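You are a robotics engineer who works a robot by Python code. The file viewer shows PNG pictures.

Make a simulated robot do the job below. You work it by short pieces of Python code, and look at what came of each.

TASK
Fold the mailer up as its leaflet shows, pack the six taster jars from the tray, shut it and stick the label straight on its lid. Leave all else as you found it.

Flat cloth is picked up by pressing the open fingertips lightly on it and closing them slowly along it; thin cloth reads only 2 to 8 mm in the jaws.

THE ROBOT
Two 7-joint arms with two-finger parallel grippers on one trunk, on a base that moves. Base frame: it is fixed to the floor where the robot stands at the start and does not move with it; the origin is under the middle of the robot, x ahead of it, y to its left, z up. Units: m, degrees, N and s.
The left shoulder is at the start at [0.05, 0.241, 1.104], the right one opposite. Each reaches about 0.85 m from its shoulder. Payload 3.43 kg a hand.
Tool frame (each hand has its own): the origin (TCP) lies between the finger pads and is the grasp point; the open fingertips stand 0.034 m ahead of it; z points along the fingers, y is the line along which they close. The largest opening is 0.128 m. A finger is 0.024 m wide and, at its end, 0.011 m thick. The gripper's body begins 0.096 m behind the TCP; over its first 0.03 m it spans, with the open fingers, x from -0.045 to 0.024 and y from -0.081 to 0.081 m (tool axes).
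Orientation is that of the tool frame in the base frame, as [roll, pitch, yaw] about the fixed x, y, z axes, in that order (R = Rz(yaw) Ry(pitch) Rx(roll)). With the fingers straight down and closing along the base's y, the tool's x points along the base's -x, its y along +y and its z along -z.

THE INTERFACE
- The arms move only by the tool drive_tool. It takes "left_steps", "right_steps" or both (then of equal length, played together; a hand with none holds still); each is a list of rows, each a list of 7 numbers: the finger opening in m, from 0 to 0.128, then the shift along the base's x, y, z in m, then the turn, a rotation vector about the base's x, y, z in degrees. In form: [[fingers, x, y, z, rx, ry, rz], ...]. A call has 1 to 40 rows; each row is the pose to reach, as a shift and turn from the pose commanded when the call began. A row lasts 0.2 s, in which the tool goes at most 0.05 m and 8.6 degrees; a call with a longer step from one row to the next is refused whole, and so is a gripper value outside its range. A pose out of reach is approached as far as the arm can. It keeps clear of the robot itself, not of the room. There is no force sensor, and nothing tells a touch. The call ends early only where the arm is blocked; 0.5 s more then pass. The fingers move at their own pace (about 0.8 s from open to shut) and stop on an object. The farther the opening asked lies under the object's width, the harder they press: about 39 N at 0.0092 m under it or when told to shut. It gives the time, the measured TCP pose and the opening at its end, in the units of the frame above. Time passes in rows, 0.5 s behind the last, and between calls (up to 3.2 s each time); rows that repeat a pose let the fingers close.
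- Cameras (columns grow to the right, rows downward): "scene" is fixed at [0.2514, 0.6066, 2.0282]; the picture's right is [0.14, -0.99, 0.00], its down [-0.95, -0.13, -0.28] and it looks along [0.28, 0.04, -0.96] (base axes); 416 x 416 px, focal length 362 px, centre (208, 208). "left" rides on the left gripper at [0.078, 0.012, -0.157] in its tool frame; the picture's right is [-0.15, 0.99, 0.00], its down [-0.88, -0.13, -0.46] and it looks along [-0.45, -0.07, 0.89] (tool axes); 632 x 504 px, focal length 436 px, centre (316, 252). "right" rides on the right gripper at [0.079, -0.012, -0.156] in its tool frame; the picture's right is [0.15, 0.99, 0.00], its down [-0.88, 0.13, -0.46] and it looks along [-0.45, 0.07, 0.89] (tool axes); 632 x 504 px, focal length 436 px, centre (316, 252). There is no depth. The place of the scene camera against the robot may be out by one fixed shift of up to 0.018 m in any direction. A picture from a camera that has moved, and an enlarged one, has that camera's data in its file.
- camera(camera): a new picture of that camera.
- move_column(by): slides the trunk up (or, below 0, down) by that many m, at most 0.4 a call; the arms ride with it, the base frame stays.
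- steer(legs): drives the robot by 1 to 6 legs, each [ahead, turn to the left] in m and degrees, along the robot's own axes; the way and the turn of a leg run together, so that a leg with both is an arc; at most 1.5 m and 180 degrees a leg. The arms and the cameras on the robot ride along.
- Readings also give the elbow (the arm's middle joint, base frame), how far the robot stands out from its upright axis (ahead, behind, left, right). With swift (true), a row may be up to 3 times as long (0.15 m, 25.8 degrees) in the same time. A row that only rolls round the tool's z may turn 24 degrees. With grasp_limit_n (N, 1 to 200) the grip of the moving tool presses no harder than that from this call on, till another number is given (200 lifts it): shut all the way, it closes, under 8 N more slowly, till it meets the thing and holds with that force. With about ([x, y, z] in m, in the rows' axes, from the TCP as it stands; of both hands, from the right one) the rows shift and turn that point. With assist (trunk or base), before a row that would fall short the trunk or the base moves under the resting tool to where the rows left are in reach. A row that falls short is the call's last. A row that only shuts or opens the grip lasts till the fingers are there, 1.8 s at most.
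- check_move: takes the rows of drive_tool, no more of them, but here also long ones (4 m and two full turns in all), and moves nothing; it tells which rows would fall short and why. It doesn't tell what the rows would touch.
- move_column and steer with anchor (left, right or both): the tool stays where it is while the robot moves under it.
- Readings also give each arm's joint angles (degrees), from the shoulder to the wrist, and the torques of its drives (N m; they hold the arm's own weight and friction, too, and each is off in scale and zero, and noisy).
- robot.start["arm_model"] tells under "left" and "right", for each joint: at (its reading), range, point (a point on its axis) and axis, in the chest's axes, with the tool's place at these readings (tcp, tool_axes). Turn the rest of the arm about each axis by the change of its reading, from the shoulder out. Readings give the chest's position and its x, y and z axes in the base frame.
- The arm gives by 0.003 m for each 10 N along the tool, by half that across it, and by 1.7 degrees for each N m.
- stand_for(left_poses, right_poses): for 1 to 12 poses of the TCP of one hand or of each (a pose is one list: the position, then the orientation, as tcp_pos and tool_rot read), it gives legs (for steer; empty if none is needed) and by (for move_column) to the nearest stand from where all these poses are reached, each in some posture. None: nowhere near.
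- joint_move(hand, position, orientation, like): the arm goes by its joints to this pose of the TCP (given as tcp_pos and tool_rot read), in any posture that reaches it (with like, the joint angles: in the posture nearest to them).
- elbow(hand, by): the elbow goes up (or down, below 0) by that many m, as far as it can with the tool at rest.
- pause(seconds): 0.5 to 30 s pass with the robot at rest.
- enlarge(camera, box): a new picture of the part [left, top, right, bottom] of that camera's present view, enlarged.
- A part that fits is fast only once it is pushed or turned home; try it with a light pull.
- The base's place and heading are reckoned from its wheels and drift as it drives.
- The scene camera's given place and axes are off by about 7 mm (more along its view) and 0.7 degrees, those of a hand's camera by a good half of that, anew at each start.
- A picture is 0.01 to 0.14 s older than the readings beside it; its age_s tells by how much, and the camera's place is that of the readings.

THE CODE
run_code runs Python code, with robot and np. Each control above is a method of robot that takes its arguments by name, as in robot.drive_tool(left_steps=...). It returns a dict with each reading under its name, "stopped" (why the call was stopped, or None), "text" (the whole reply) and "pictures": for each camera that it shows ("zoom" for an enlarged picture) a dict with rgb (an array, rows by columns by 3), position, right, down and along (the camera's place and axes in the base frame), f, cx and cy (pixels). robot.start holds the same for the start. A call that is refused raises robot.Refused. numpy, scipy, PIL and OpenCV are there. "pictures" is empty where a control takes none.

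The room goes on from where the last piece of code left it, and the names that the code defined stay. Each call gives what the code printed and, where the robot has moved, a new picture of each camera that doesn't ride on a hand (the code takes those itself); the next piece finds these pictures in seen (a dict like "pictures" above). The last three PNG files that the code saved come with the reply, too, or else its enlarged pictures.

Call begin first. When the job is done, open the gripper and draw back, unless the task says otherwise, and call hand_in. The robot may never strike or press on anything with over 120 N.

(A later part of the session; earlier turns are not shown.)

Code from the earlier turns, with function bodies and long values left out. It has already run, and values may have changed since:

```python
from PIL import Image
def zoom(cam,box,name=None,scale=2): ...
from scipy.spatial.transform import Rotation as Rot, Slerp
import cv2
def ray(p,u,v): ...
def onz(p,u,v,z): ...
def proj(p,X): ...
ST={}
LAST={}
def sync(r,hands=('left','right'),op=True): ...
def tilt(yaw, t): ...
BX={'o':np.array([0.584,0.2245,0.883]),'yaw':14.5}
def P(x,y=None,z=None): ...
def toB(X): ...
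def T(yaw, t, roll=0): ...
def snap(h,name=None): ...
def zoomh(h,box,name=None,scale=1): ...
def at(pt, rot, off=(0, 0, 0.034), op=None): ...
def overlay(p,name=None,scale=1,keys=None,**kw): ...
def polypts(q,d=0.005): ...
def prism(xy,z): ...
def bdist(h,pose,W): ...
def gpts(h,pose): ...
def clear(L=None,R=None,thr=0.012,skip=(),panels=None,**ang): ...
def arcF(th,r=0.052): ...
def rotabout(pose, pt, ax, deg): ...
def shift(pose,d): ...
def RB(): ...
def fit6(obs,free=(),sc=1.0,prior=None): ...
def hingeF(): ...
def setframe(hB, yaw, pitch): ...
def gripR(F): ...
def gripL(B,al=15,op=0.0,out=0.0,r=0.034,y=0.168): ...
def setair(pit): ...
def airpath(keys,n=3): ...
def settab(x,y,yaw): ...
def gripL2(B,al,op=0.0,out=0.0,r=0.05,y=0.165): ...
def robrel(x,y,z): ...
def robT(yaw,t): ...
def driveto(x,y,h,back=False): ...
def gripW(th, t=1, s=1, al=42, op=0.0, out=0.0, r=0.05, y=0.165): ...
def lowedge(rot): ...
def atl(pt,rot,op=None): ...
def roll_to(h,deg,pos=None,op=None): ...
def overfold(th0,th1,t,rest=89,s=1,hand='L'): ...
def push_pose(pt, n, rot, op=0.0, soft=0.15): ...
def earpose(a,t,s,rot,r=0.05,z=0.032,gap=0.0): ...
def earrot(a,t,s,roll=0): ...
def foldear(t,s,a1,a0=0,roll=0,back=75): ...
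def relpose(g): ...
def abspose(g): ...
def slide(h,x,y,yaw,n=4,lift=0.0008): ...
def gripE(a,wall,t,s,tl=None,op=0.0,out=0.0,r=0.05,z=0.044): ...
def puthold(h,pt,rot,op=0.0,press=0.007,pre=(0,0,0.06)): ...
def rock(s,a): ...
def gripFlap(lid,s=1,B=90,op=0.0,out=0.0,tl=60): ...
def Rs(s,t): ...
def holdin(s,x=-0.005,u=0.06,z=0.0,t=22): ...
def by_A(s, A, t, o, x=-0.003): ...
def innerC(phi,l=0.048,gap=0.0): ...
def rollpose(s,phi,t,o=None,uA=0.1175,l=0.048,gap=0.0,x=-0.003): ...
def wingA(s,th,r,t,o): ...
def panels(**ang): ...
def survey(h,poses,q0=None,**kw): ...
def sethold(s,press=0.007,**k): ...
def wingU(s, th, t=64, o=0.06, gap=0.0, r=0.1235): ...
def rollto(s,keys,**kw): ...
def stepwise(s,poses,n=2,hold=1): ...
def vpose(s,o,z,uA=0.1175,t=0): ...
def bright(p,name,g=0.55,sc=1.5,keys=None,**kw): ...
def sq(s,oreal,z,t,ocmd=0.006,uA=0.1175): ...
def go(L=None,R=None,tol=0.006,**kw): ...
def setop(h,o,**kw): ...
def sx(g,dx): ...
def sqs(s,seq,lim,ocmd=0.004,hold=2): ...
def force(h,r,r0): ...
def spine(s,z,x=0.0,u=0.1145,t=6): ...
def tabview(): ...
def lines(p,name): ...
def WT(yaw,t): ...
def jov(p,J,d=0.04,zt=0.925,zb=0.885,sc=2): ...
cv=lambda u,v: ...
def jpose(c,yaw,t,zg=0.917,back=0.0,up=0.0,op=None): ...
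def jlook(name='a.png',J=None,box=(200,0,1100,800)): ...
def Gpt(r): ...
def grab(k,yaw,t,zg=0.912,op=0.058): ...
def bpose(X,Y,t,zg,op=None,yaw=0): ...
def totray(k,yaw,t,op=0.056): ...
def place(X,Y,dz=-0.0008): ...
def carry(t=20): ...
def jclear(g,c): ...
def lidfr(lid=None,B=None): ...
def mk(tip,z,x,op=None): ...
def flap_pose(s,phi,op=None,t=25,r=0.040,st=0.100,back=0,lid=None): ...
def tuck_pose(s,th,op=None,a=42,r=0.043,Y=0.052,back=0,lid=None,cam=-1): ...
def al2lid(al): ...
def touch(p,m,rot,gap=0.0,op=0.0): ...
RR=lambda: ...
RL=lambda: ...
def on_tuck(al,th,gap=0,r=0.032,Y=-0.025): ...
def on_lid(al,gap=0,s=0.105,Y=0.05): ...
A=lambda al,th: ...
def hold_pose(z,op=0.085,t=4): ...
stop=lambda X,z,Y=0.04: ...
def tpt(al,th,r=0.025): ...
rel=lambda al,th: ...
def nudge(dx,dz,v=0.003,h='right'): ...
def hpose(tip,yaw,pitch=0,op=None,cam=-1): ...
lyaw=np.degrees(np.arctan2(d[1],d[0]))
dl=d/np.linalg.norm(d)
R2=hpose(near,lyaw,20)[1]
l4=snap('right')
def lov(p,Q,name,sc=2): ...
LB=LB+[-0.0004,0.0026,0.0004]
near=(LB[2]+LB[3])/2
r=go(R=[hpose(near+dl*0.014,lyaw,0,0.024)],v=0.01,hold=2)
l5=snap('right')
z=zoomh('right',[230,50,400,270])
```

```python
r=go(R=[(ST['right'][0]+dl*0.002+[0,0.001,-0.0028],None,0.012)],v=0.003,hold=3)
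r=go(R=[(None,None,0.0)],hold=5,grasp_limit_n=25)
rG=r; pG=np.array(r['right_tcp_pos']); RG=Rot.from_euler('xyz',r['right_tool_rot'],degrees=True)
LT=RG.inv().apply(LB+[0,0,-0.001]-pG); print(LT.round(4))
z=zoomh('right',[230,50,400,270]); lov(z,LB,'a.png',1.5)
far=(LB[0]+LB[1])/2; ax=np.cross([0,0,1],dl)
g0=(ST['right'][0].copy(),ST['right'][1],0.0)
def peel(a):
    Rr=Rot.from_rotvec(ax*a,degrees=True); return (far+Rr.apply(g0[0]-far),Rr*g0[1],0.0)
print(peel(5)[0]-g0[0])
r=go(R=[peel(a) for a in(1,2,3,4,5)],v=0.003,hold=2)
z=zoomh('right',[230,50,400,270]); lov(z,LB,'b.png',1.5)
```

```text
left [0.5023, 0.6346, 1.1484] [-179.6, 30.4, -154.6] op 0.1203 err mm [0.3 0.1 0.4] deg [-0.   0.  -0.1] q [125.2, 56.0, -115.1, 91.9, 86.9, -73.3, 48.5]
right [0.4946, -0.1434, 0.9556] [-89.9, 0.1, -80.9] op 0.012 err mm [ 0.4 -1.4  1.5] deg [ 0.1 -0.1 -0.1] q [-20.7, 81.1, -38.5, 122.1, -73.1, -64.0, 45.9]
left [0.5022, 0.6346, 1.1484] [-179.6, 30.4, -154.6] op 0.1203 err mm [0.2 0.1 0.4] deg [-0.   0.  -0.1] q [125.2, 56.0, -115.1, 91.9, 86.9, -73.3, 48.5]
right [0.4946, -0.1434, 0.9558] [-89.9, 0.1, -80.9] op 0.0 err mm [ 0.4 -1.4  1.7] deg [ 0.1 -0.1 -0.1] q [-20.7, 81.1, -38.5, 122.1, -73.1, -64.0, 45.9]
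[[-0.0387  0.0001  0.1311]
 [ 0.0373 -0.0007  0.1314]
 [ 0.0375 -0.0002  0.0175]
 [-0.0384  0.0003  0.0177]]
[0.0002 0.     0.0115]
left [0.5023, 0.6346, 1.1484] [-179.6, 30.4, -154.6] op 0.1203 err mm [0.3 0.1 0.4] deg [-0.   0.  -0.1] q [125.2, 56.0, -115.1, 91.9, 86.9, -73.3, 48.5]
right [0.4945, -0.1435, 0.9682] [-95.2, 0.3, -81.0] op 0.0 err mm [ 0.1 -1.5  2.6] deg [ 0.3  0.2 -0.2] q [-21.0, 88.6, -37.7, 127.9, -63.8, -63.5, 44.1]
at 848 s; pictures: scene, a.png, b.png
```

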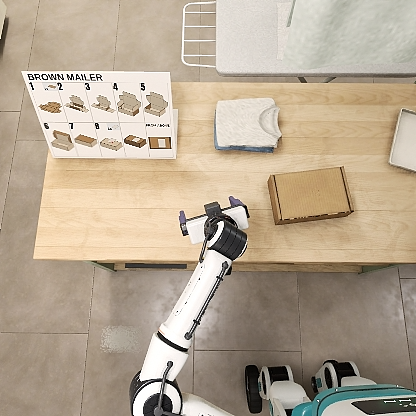

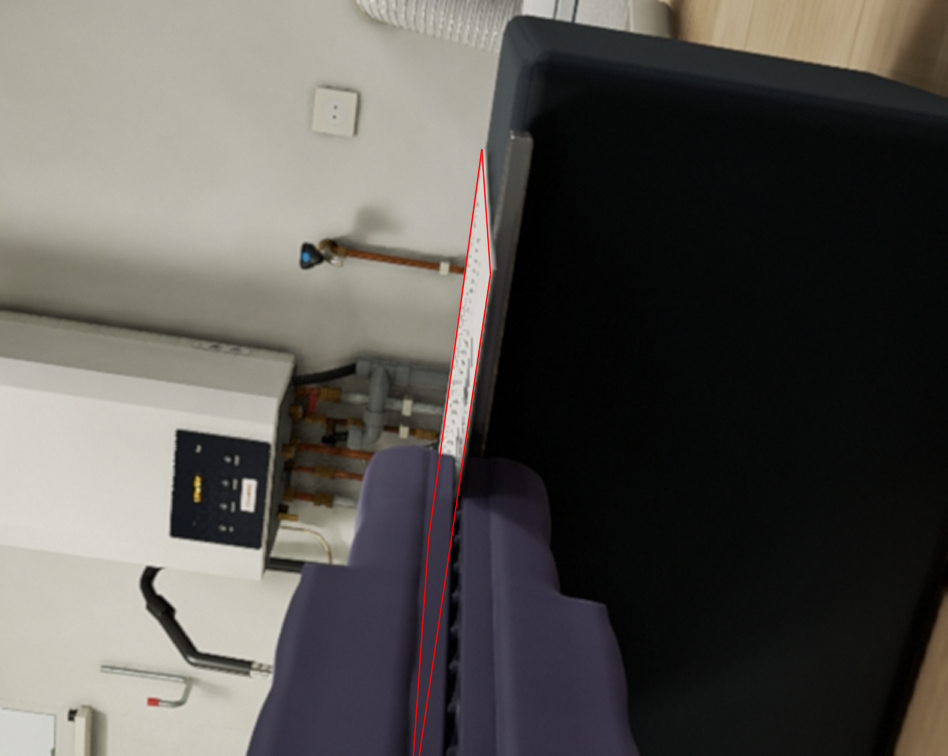

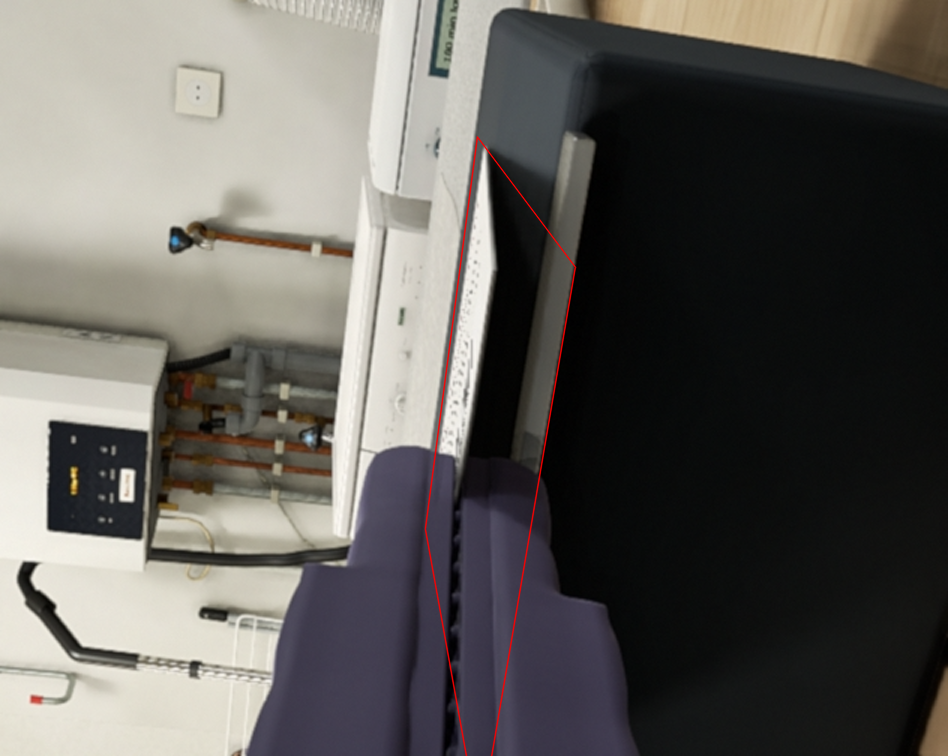

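```python
def held(r=None):
    r=r or LAST['r']; return np.array(r['right_tcp_pos'])+Rot.from_euler('xyz',r['right_tool_rot'],degrees=True).apply(LT)
r=go(R=[(ST['right'][0]+[0,0,0.012],None,None),(ST['right'][0]+dl*0.02+[0,0,0.04],None,None)],v=0.006,hold=2)
z=zoomh('right',[230,50,400,270]); lov(z,held(),'b.png',1.5); l6=snap('right'); lov(l6,held(),'a.png')
```

```text
left [0.5023, 0.6346, 1.1484] [-179.6, 30.4, -154.6] op 0.1203 err mm [0.3 0.1 0.4] deg [-0.   0.  -0.1] q [125.2, 56.0, -115.1, 91.9, 86.9, -73.3, 48.5]
right [0.5152, -0.14, 1.0093] [-95.2, 0.3, -80.9] op 0.0 err mm [ 1.1 -1.2  3.7] deg [ 0.3  0.2 -0.1] q [-17.8, 95.8, -35.0, 131.8, -55.7, -62.5, 44.2]
at 850 s; pictures: scene, b.png, a.png
```

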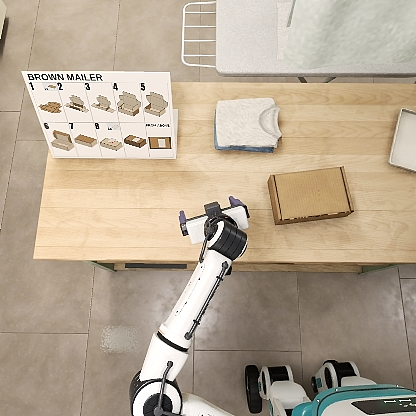

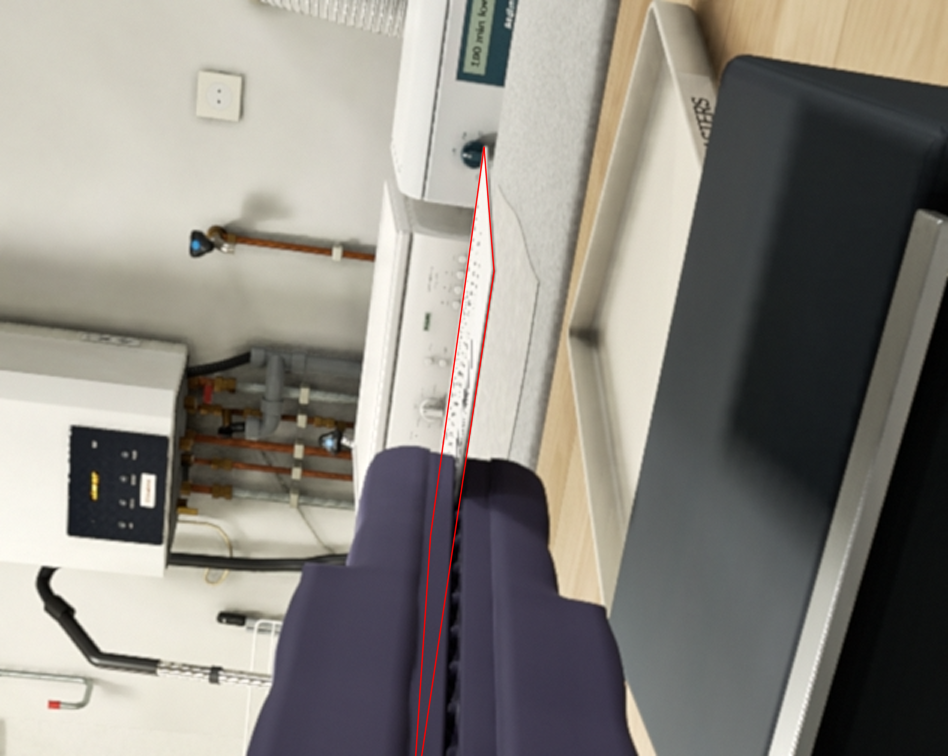

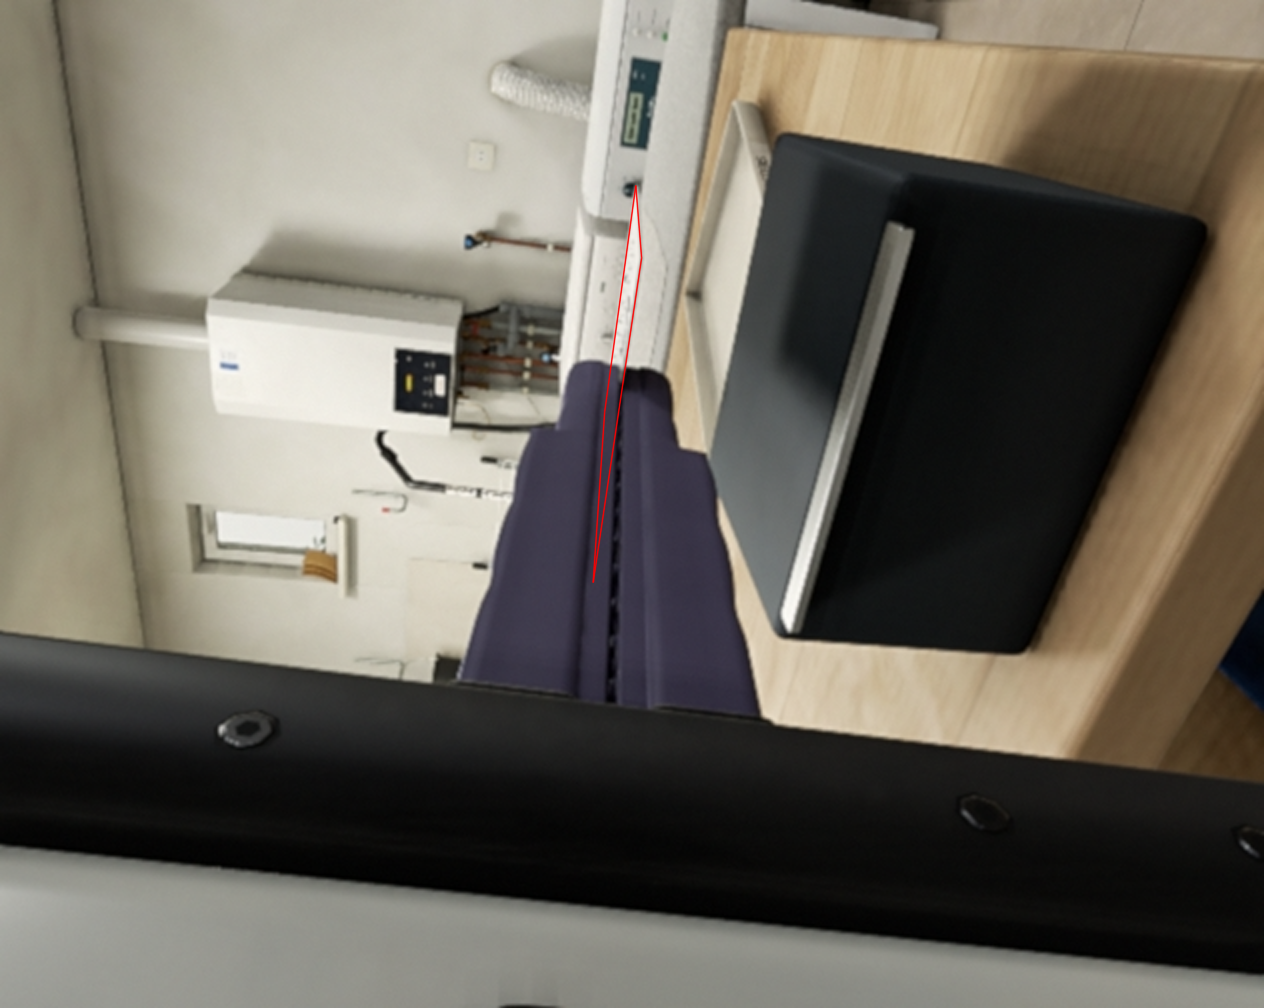

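```python
sync(LAST['r'],('right',),op=False)
TIPX=-0.057+0.0165
def lab_pose(dz,pitch=7,dx=0,dy=0,dyaw=0,op=0.0): return hpose(P([TIPX+dx,-0.020-0.0006+dy,0.070+dz]),BX['yaw']+dyaw,pitch,op)
gl=(P([0.0,0.10,0.22]),T(-70,30),0.12)
print(clear(L=gl,R=lab_pose(0.05),panels=panels()),clear(R=lab_pose(0.013),panels=panels()))
r=go(R=[hpose([0.585,-0.05,1.025],10,6,0.0),hpose([0.60,0.12,1.025],12,7,0.0),lab_pose(0.065),lab_pose(0.05)],v=0.025,hold=1)
r=go(L=[(np.array([0.58,0.55,1.14]),T(-30,30),0.12),gl],v=0.03,hold=2); sync(r,op=False)
pl=snap('left'); overlay(pl,'a.png',2,keys=['lid','L','R','F','B']); 
zs=zoom('scene',[260,150,370,240],'c.png'); pr=snap('right'); overlay(pr,'b.png',2,keys=['lid','L','R','F','B']);
```

```text
[] ['r.f+-F 8', 'r.f+-lid 4', 'r.f+-tuck 8']
left [0.5024, 0.6343, 1.1485] [-179.7, 30.4, -154.6] op 0.1203 err mm [ 0.4 -0.2  0.5] deg [ 0.1  0.  -0. ] q [125.3, 56.0, -115.1, 91.8, 86.9, -73.3, 48.4]
right [0.5898, 0.2973, 1.0048] [-96.9, -0.4, -76.5] op 0.0 err mm [-0.8 -1.3 -3.3] deg [-0.4 -0.2  0. ] q [32.5, 2.6, -58.1, 91.9, -43.9, -64.0, -22.3]
left [0.6349, 0.435, 1.1044] [-179.9, 30.0, 123.4] op 0.1203 err mm [0.2 1.8 0.4] deg [-0.   0.1 -0.1] q [99.8, 20.3, -94.2, 38.0, 119.6, -77.7, -51.8]
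right [0.5895, 0.2978, 1.0045] [-97.0, -0.4, -76.5] op 0.0 err mm [-1.1 -0.8 -3.6] deg [-0.4 -0.1  0. ] q [33.1, 3.0, -58.9, 91.9, -43.4, -64.5, -21.6]
at 857 s; pictures: scene, a.png, c.png, b.png
```

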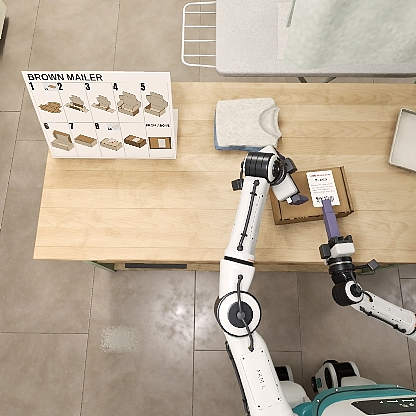

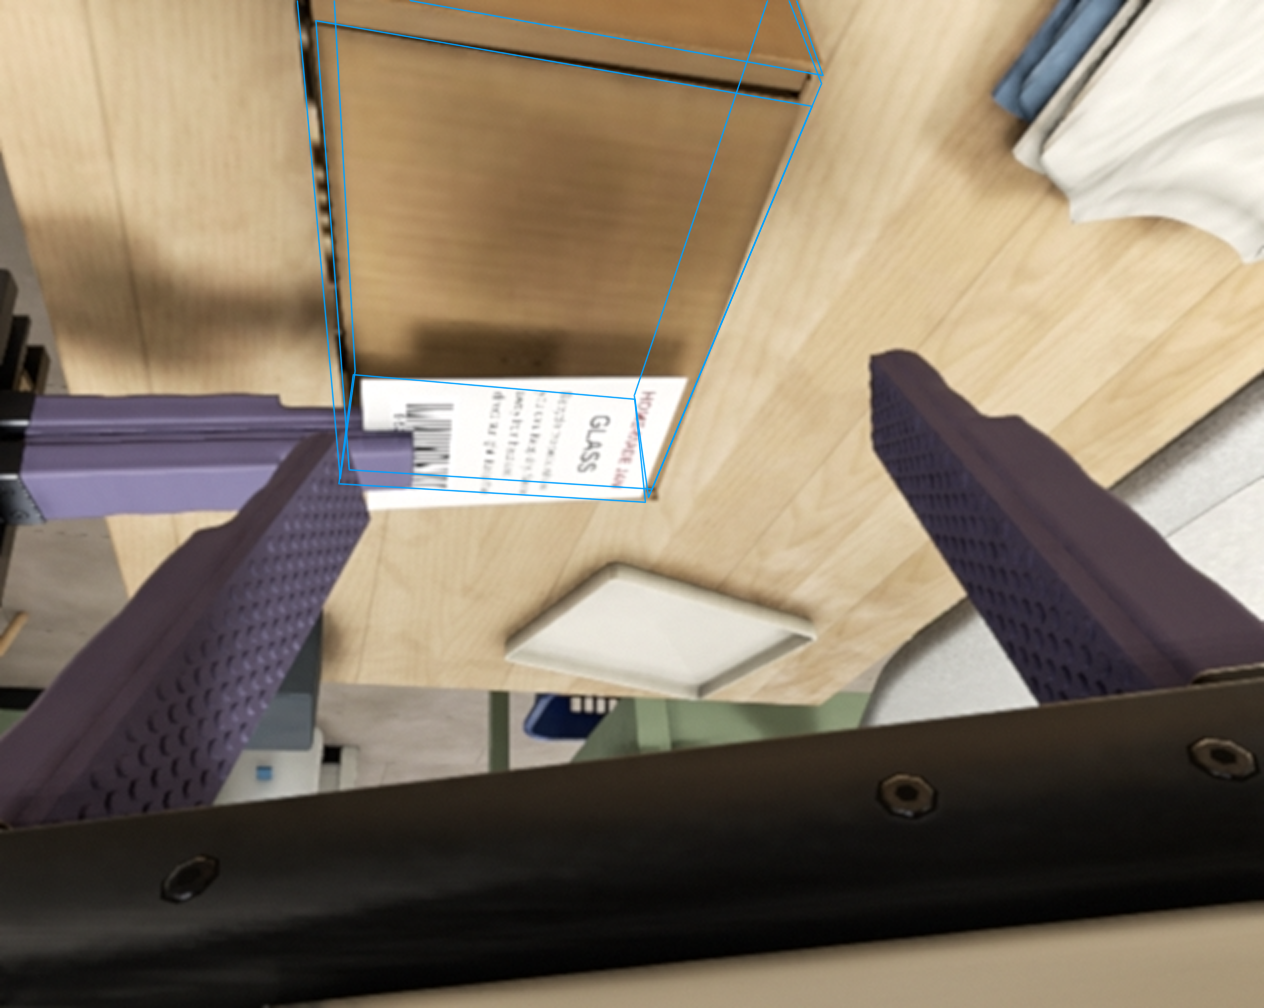

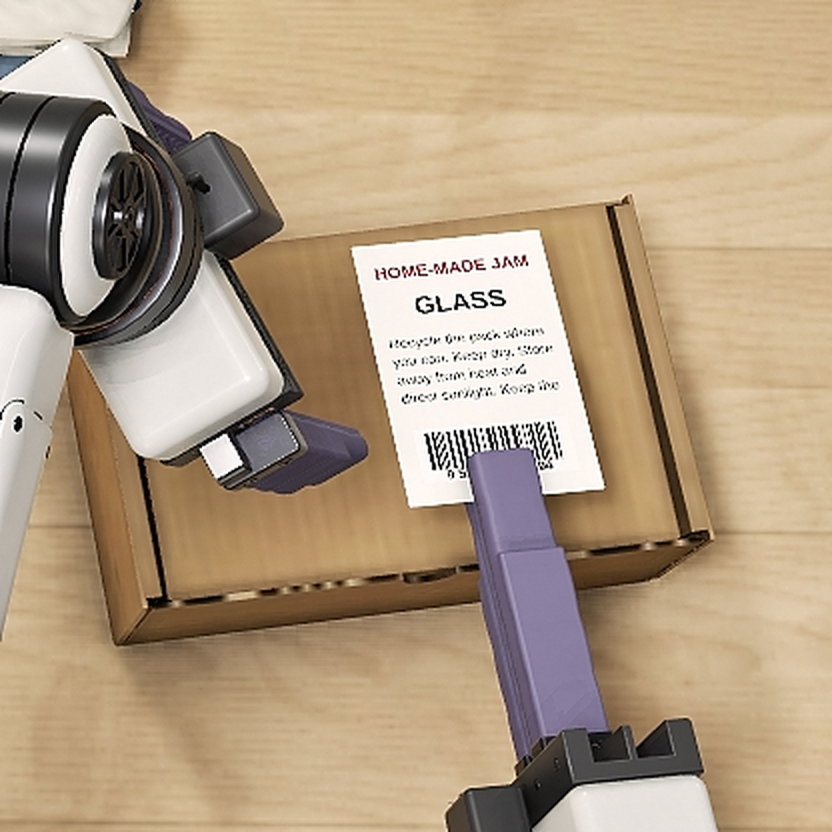

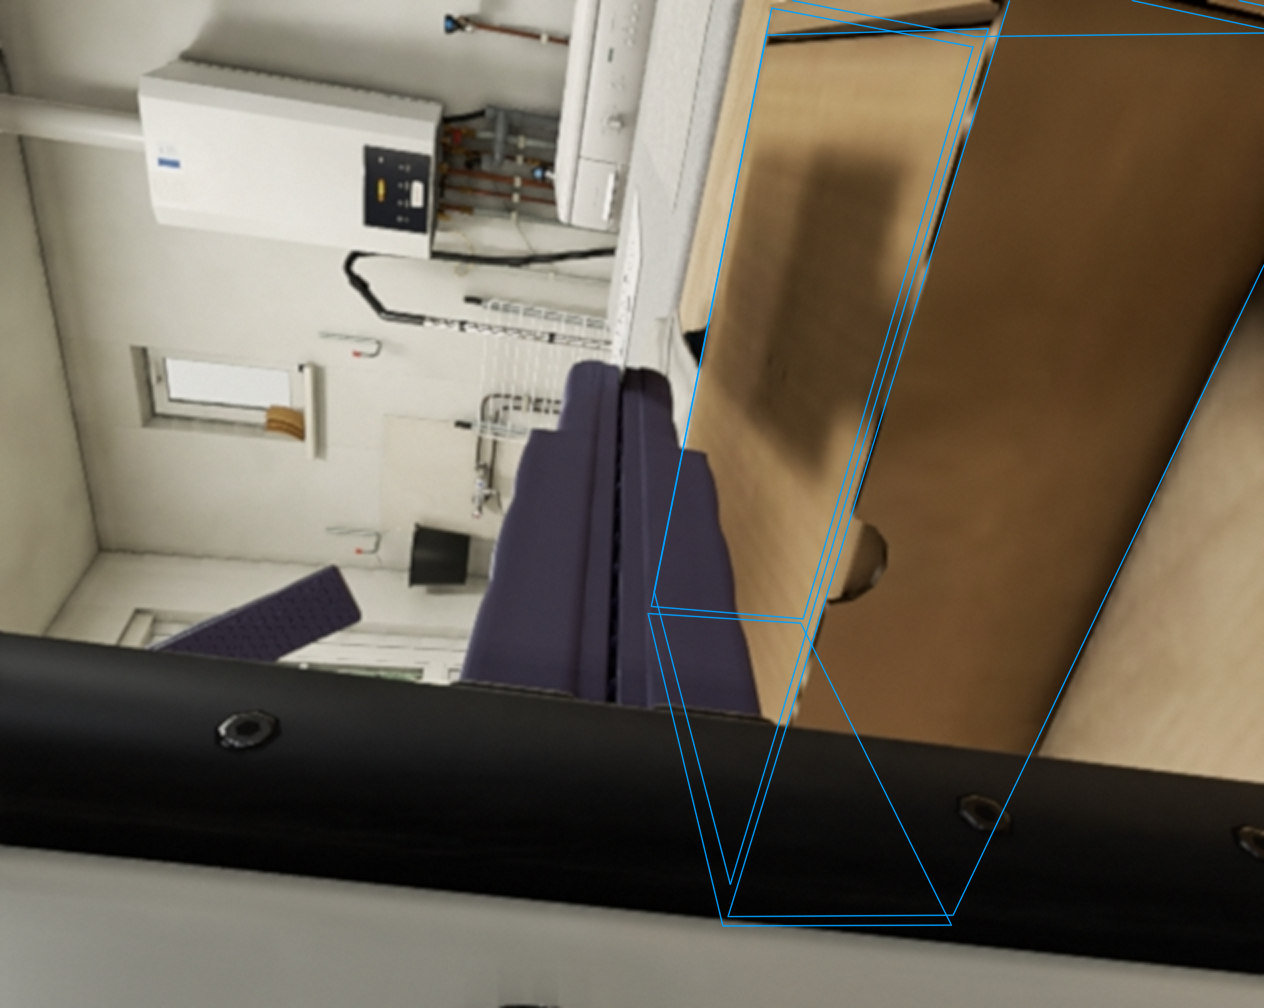

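```python
print(type(zs), zs.keys() if isinstance(zs,dict) else '')
def measure(z,boxpts_,labpts,lz):
    B=np.array([onz(z,*uv,0.954) for uv in boxpts_])[:,:2]   # FL, FR, BR, (BL)
    M=np.array([(-.0755,.1173),(-.0755,-.1173),(.0755,-.1173),(.0755,.1173)])[:len(B)]
    a=B-B.mean(0); b=M-M.mean(0); th=np.arctan2((b[:,0]*a[:,1]-b[:,1]*a[:,0]).sum(),(a*b).sum())
    Rm=np.array([[np.cos(th),-np.sin(th)],[np.sin(th),np.cos(th)]]); o=B.mean(0)-Rm@M.mean(0)
    print('box',o,np.degrees(th).round(2),'res',(((B-o)@Rm-M)*1000).round(1).tolist())
    Lq=(np.array([onz(z,*uv,h) for uv,h in zip(labpts,lz)])[:,:2]-o)@Rm
    print('label mm',(Lq*1000).round(1).tolist(),'centre',(Lq.mean(0)*1000).round(1))
    dd=Lq[0]+Lq[1]-Lq[2]-Lq[3]; ww=Lq[0]+Lq[3]-Lq[1]-Lq[2]
    print('angle long',np.degrees(np.arctan2(dd[1],dd[0])).round(2),'short',np.degrees(np.arctan2(-ww[0],ww[1])).round(2)); return Lq
print(held()[:,2], toB(held()).round(4))
measure(zs,[(145,603),(714,539),(633,195)],[(351,247),(540,229),(606,489),(409,507)],held()[:,2]);
```

```text
<class 'dict'> dict_keys(['position', 'right', 'down', 'along', 'f', 'cx', 'cy', 'age_s', 'rgb'])
[0.9882 0.9894 1.0028 1.0018] [[ 0.0545  0.0175  0.1042]
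 [ 0.055  -0.0585  0.1054]
 [-0.0581 -0.0586  0.1188]
 [-0.058   0.0173  0.1178]]
box [0.5057 0.1289] 12.93 res [[-49.0, 142.9], [-40.0, -66.7], [89.0, -76.2]]
label mm [[131.6, 63.0], [132.9, -89.0], [-73.9, -81.9], [-74.0, 66.2]] centre [ 29.2 -10.4]
angle long -1.43 short 0.28
at 857 s; pictures: none, as the robot has not moved
```

```python
print(zs['rgb'].shape)
h2=lambda l:[(u/2,v/2) for u,v in l]
measure(zs,h2([(145,603),(714,539),(633,195)]),h2([(351,247),(540,229),(606,489),(409,507)]),held()[:,2]);
```

```text
(416, 416, 3)
box [0.6575 0.3342] 14.54 res [[-0.2, 0.2], [-0.4, 0.1], [0.6, -0.3]]
label mm [[54.2, 16.8], [52.6, -60.8], [-62.4, -58.0], [-60.5, 19.6]] centre [ -4.  -20.6]
angle long -1.42 short -1.3
at 857 s; pictures: none, as the robot has not moved
```

```python
BX['o']=BX['o']+RB().apply([0.0023,0,0]); BX['yaw']=14.76
def lab_pose(dz,pitch=7.8,dx=0,dy=0,dyaw=0,op=0.0): return hpose(P([TIPX+0.0006+dx,-0.020-0.0006+dy,0.070+dz]),BX['yaw']+dyaw,pitch,op)
r=go(R=[lab_pose(0.021)],L=[(P([-0.01,0.17,0.19]),T(-70,40),0.12)],v=0.01,hold=3)
print(toB(held()).round(4))
zs=zoom('scene',[260,150,370,240],'c.png'); zoomh('right',[250,30,470,300],'b.png'); pl=snap('left'); overlay(pl,'a.png',2,keys=['lid','L','R','F','B']);
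```

```text
left [0.6087, 0.496, 1.0751] [179.8, 40.0, 124.8] op 0.1203 err mm [ 1.4 -2.3  1.1] deg [ 0.1 -0.1  0.2] q [92.9, 37.6, -89.6, 52.9, 123.0, -68.8, -56.7]
right [0.5947, 0.2972, 0.9801] [-97.9, 0.3, -74.9] op 0.0 err mm [ 0.3 -0.6  0.5] deg [0.3 0.2 0.3] q [32.0, 4.0, -59.1, 89.0, -43.8, -60.4, -18.4]
[[ 0.0562  0.0183  0.0782]
 [ 0.0571 -0.0577  0.0785]
 [-0.0558 -0.0586  0.0937]
 [-0.0561  0.0173  0.0936]]
at 859 s; pictures: scene, c.png, b.png, a.png
```

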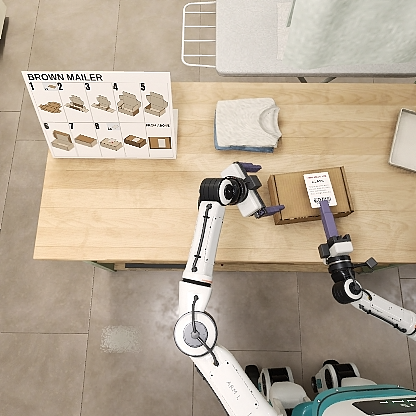

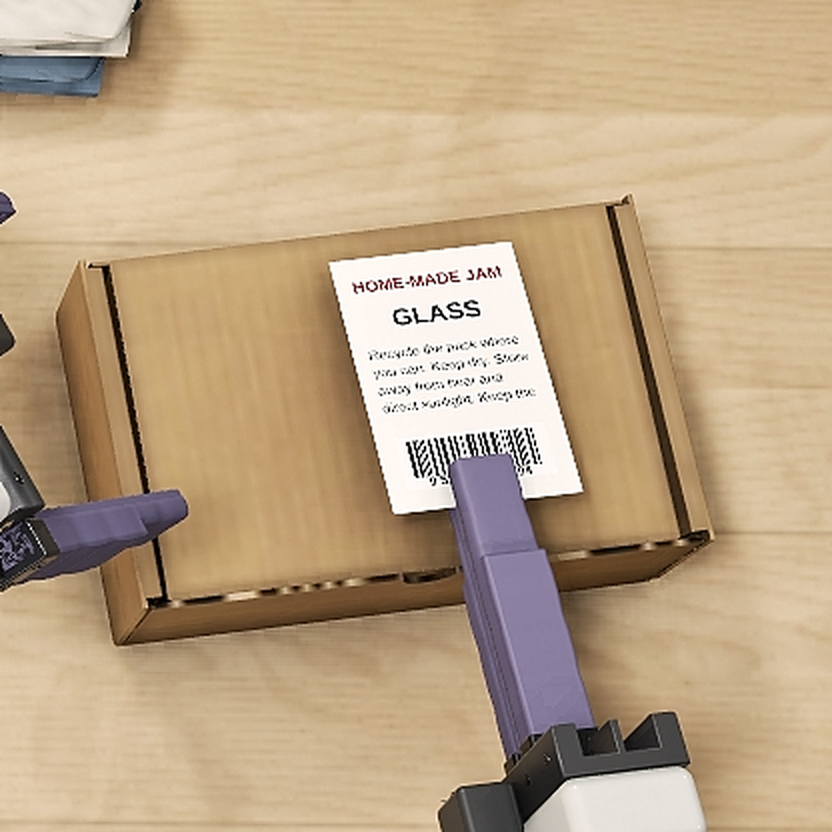

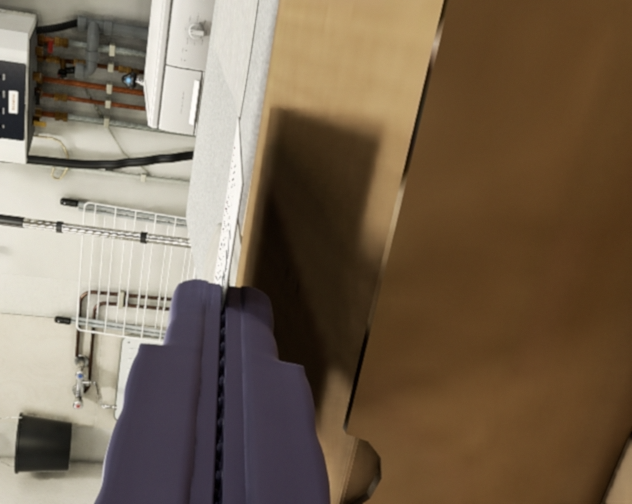

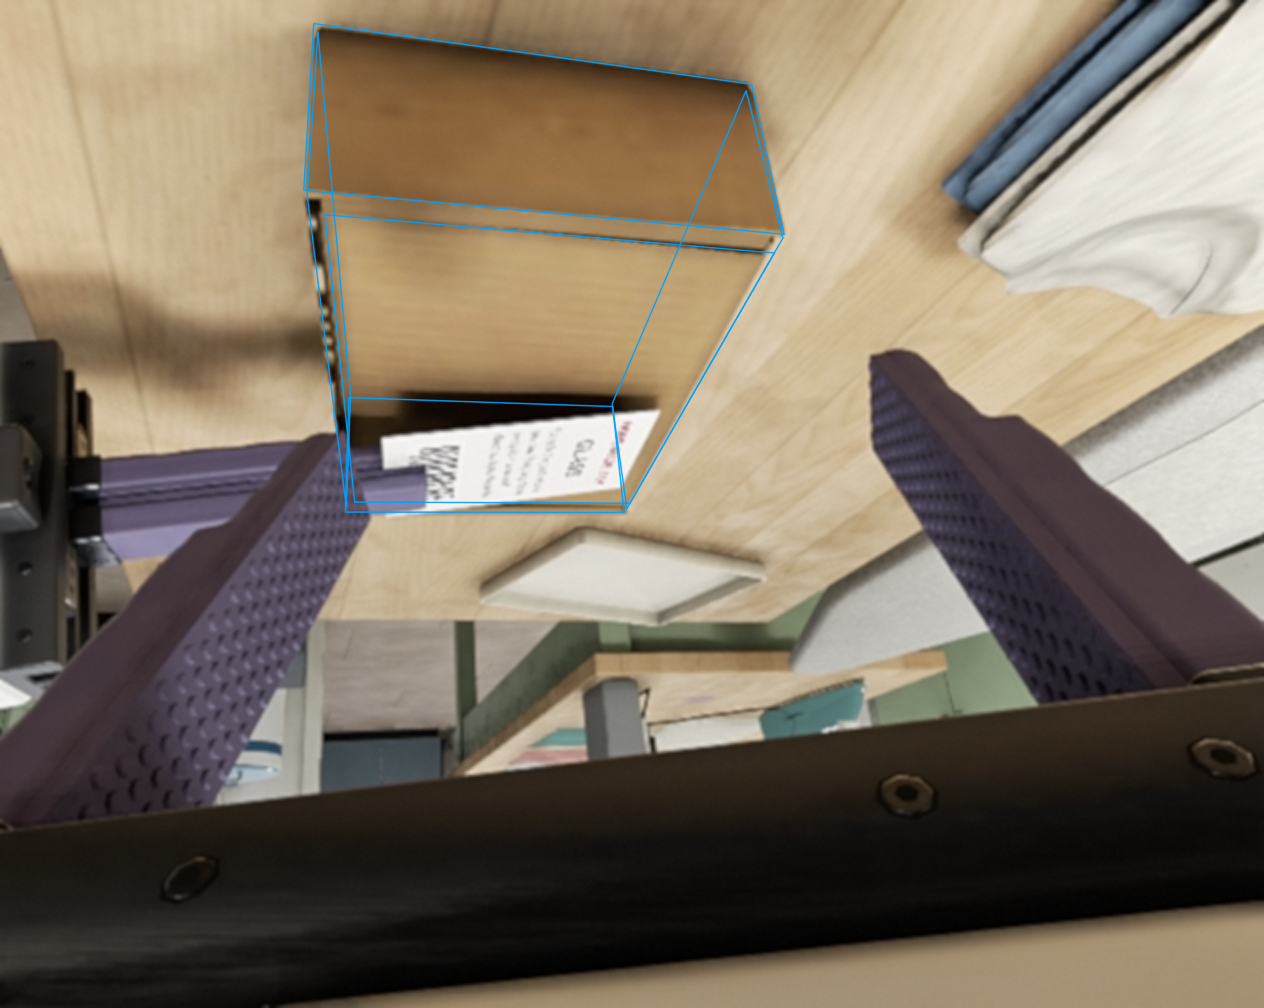

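```python
BOXPX=[(145,603),(714,539),(633,195),(82,260)]
measure(zs,h2(BOXPX),h2([(328,262),(511,240),(582,492),(393,514)]),held()[:,2]);
RP=T(-55,38)
def press_pose(X,Y,z,op=0.0,rot=None):   # lowest edge's middle at (X,Y,z)
    rot=rot or RP; return at([X,Y,z],rot,off=(0.0105,0,0.034),op=op)
survey('left',[(press_pose(0.044,-0.02,z),{},('lid',)) for z in(0.12,0.072)],other=lab_pose(0.0133))
```

```text
box [0.657  0.3344] 14.75 res [[0.6, 0.2], [-0.4, 0.1], [0.6, -0.9], [-0.8, 0.6]]
label mm [[58.6, 18.3], [59.1, -59.3], [-56.0, -58.6], [-56.0, 18.3]] centre [  1.5 -20.3]
angle long -0.15 short 0.18
{} ['r.f+-F 9', 'r.f+-tuck 8'] [87, 12, -83, 42, 99, -57, -27] 0.0
{} ['r.f+-F 9', 'r.f+-tuck 8'] [80, 11, -77, 40, 92, -56, -29] 0.0
at 859 s; pictures: none, as the robot has not moved
```

```python
r=go(R=[(ST['right'][0]+RB().apply([-0.0012,0,-0.008]),None,None)],v=0.002,hold=3)
print(toB(held()).round(4))
zs=zoom('scene',[260,150,370,240],'c.png'); z=zoomh('right',[280,60,400,200]); lov(z,held(),'b.png',1.5); zoomh('left',[170,170,350,280],'a.png');
```

```text
left [0.6088, 0.4959, 1.0753] [179.8, 40.0, 124.8] op 0.1203 err mm [ 1.5 -2.4  1.3] deg [ 0.1 -0.1  0.2] q [92.9, 37.5, -89.6, 52.9, 123.0, -68.8, -56.7]
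right [0.5956, 0.2976, 0.9733] [-97.9, 0.3, -74.9] op 0.0 err mm [2.4 0.1 1.7] deg [0.3 0.2 0.3] q [31.5, 4.1, -59.4, 88.2, -44.8, -59.8, -17.2]
[[ 0.0571  0.0185  0.0714]
 [ 0.0581 -0.0576  0.0717]
 [-0.0548 -0.0585  0.0869]
 [-0.0551  0.0174  0.0868]]
at 861 s; pictures: scene, c.png, b.png, a.png
```

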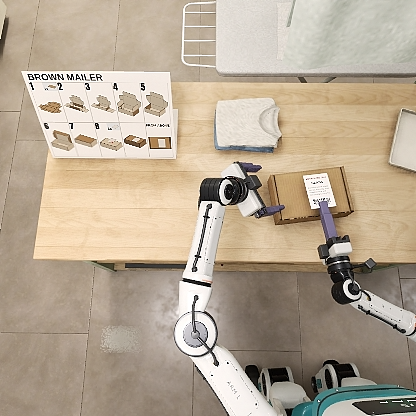

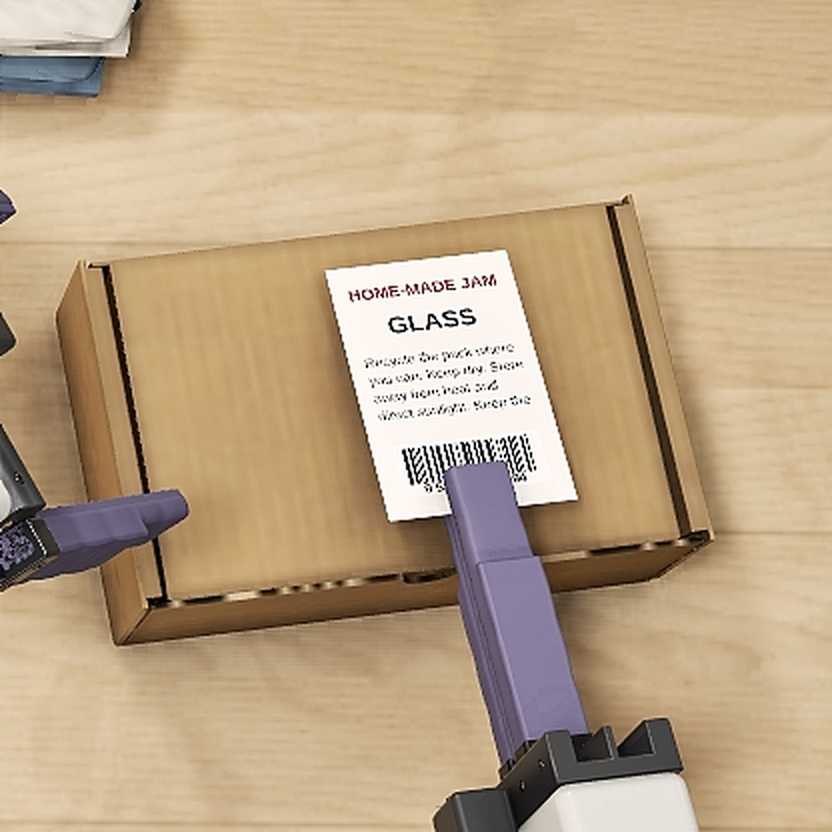

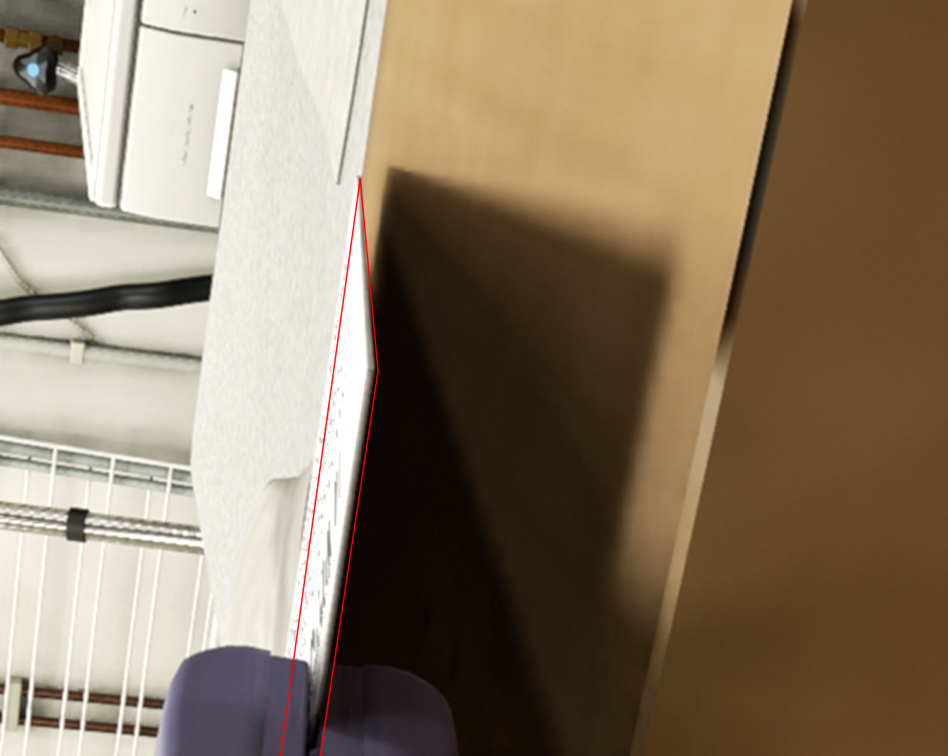

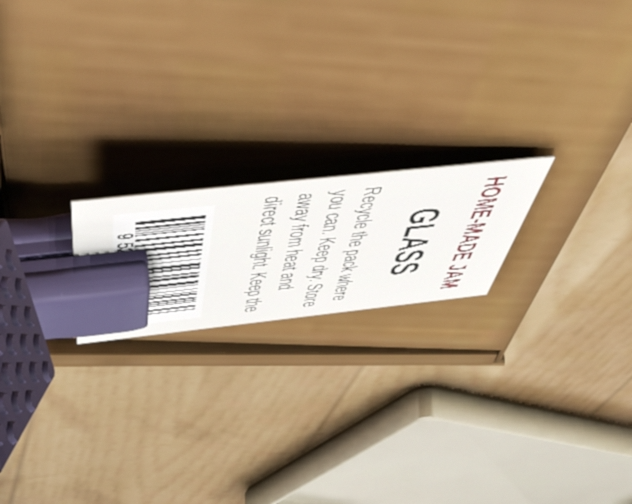

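```python
measure(zs,h2(BOXPX),h2([(324,269),(506,249),(578,500),(388,521)]),held()[:,2]+0.002);
r=go(R=[(ST['right'][0]+RB().apply([0.0003,0,-0.0035]),None,None)],v=0.001,hold=3)
print(toB(held()).round(4))
zs=zoom('scene',[260,150,370,240],'c.png'); z=zoomh('right',[280,60,400,200]); lov(z,held(),'b.png',1.5); zoomh('left',[170,170,350,280],'a.png');
```

```text
box [0.657  0.3344] 14.75 res [[0.6, 0.2], [-0.4, 0.1], [0.6, -0.9], [-0.8, 0.6]]
label mm [[57.5, 19.0], [57.1, -58.3], [-57.8, -58.3], [-57.4, 19.2]] centre [ -0.2 -19.6]
angle long -0.06 short -0.3
left [0.6088, 0.4959, 1.0753] [179.8, 40.0, 124.8] op 0.1203 err mm [ 1.5 -2.4  1.3] deg [ 0.1 -0.1  0.2] q [92.9, 37.5, -89.6, 52.9, 123.0, -68.8, -56.7]
right [0.5961, 0.2984, 0.9696] [-97.9, 0.3, -74.9] op 0.0 err mm [2.6 0.8 1.5] deg [0.3 0.2 0.3] q [31.4, 3.9, -59.5, 87.6, -45.3, -59.6, -16.6]
[[ 0.0578  0.0191  0.0677]
 [ 0.0587 -0.0569  0.068 ]
 [-0.0541 -0.0578  0.0832]
 [-0.0544  0.0181  0.0831]]
at 862 s; pictures: scene, c.png, b.png, a.png
```

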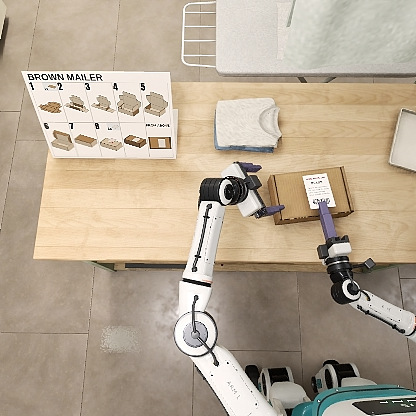

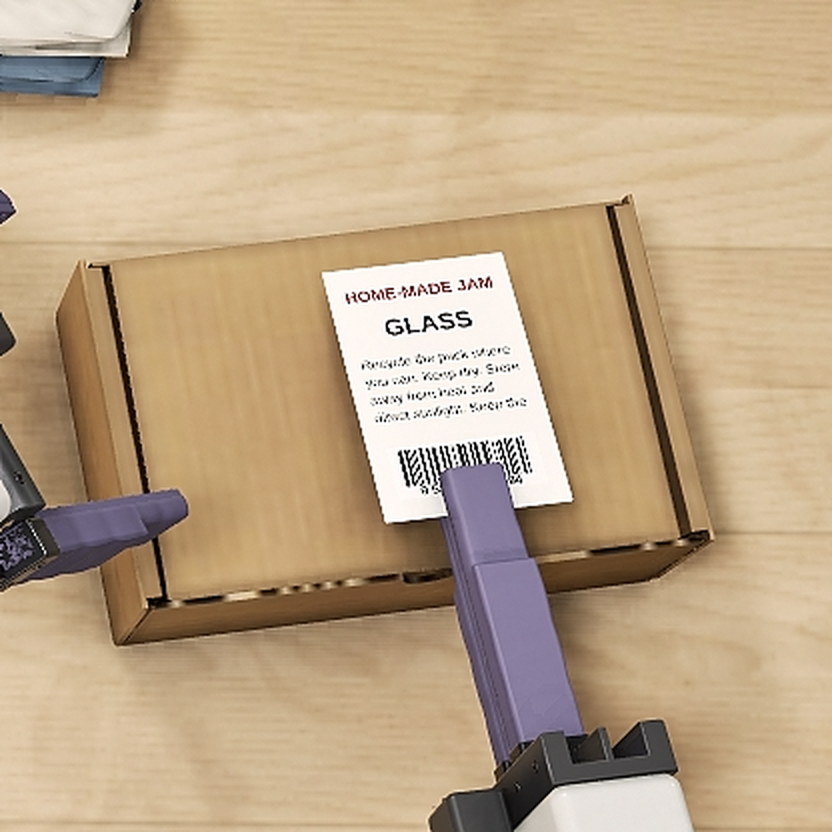

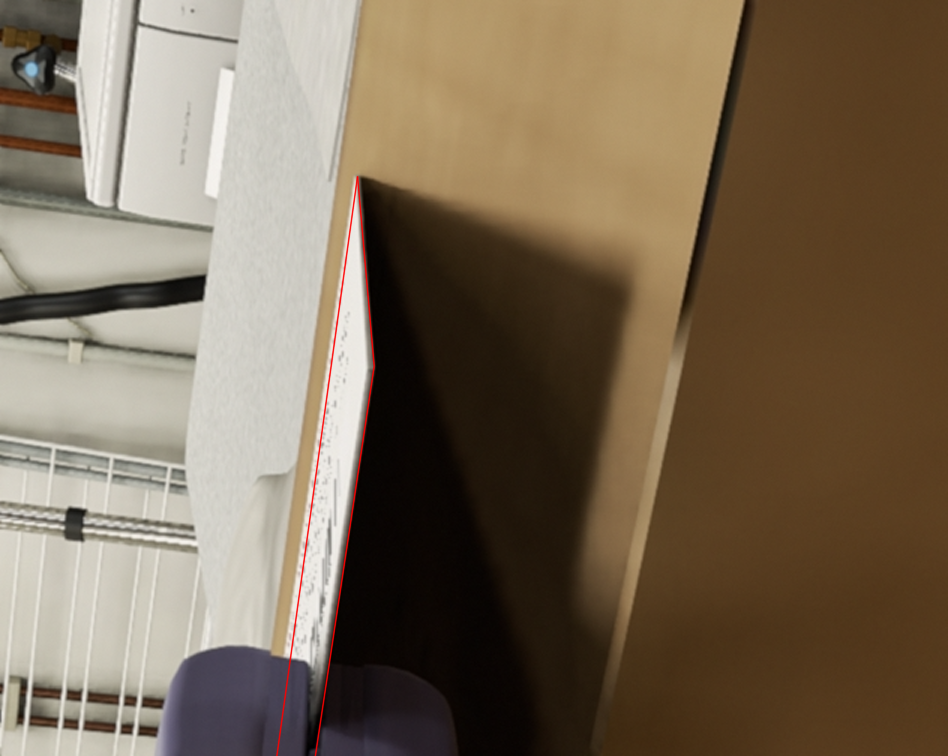

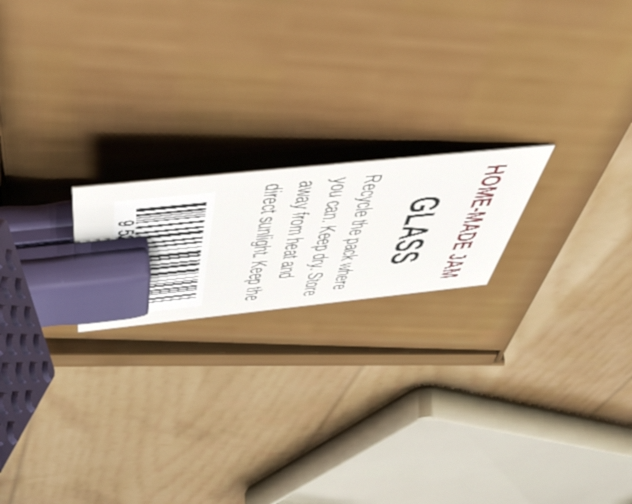

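```python
setop('left',0.0)
r=go(L=[press_pose(0.035,0.03,0.14),press_pose(0.044,-0.02,0.105)],v=0.025,hold=1,quiet=True); sync(r,('left',),op=False)
r=go(L=[press_pose(0.044,-0.02,0.077)],v=0.008,hold=3)
def lowpt(r): return toB(np.array(r['left_tcp_pos'])+Rot.from_euler('xyz',r['left_tool_rot'],degrees=True).apply([0.0105,0,0.034]))
print(lowpt(r))
zoomh('right',[260,70,380,200],'b.png'); pl=snap('left'); overlay(pl,'a.png',2,keys=['lid']);
```

```text
left [0.6983, 0.3357, 0.9935] [-179.9, 37.9, 139.7] op 0.0001 err mm [ 0.  -0.8 -0.8] deg [ 0.   0.1 -0.1] q [88.4, 11.2, -97.8, 40.3, 113.8, -49.4, -30.8]
right [0.596, 0.2984, 0.9698] [-97.9, 0.4, -74.9] op 0.0 err mm [2.5 0.8 1.7] deg [0.4 0.2 0.3] q [31.7, 4.0, -59.5, 88.1, -44.7, -60.0, -17.1]
[ 0.0437 -0.0208  0.0762]
at 869 s; pictures: scene, b.png, a.png
```

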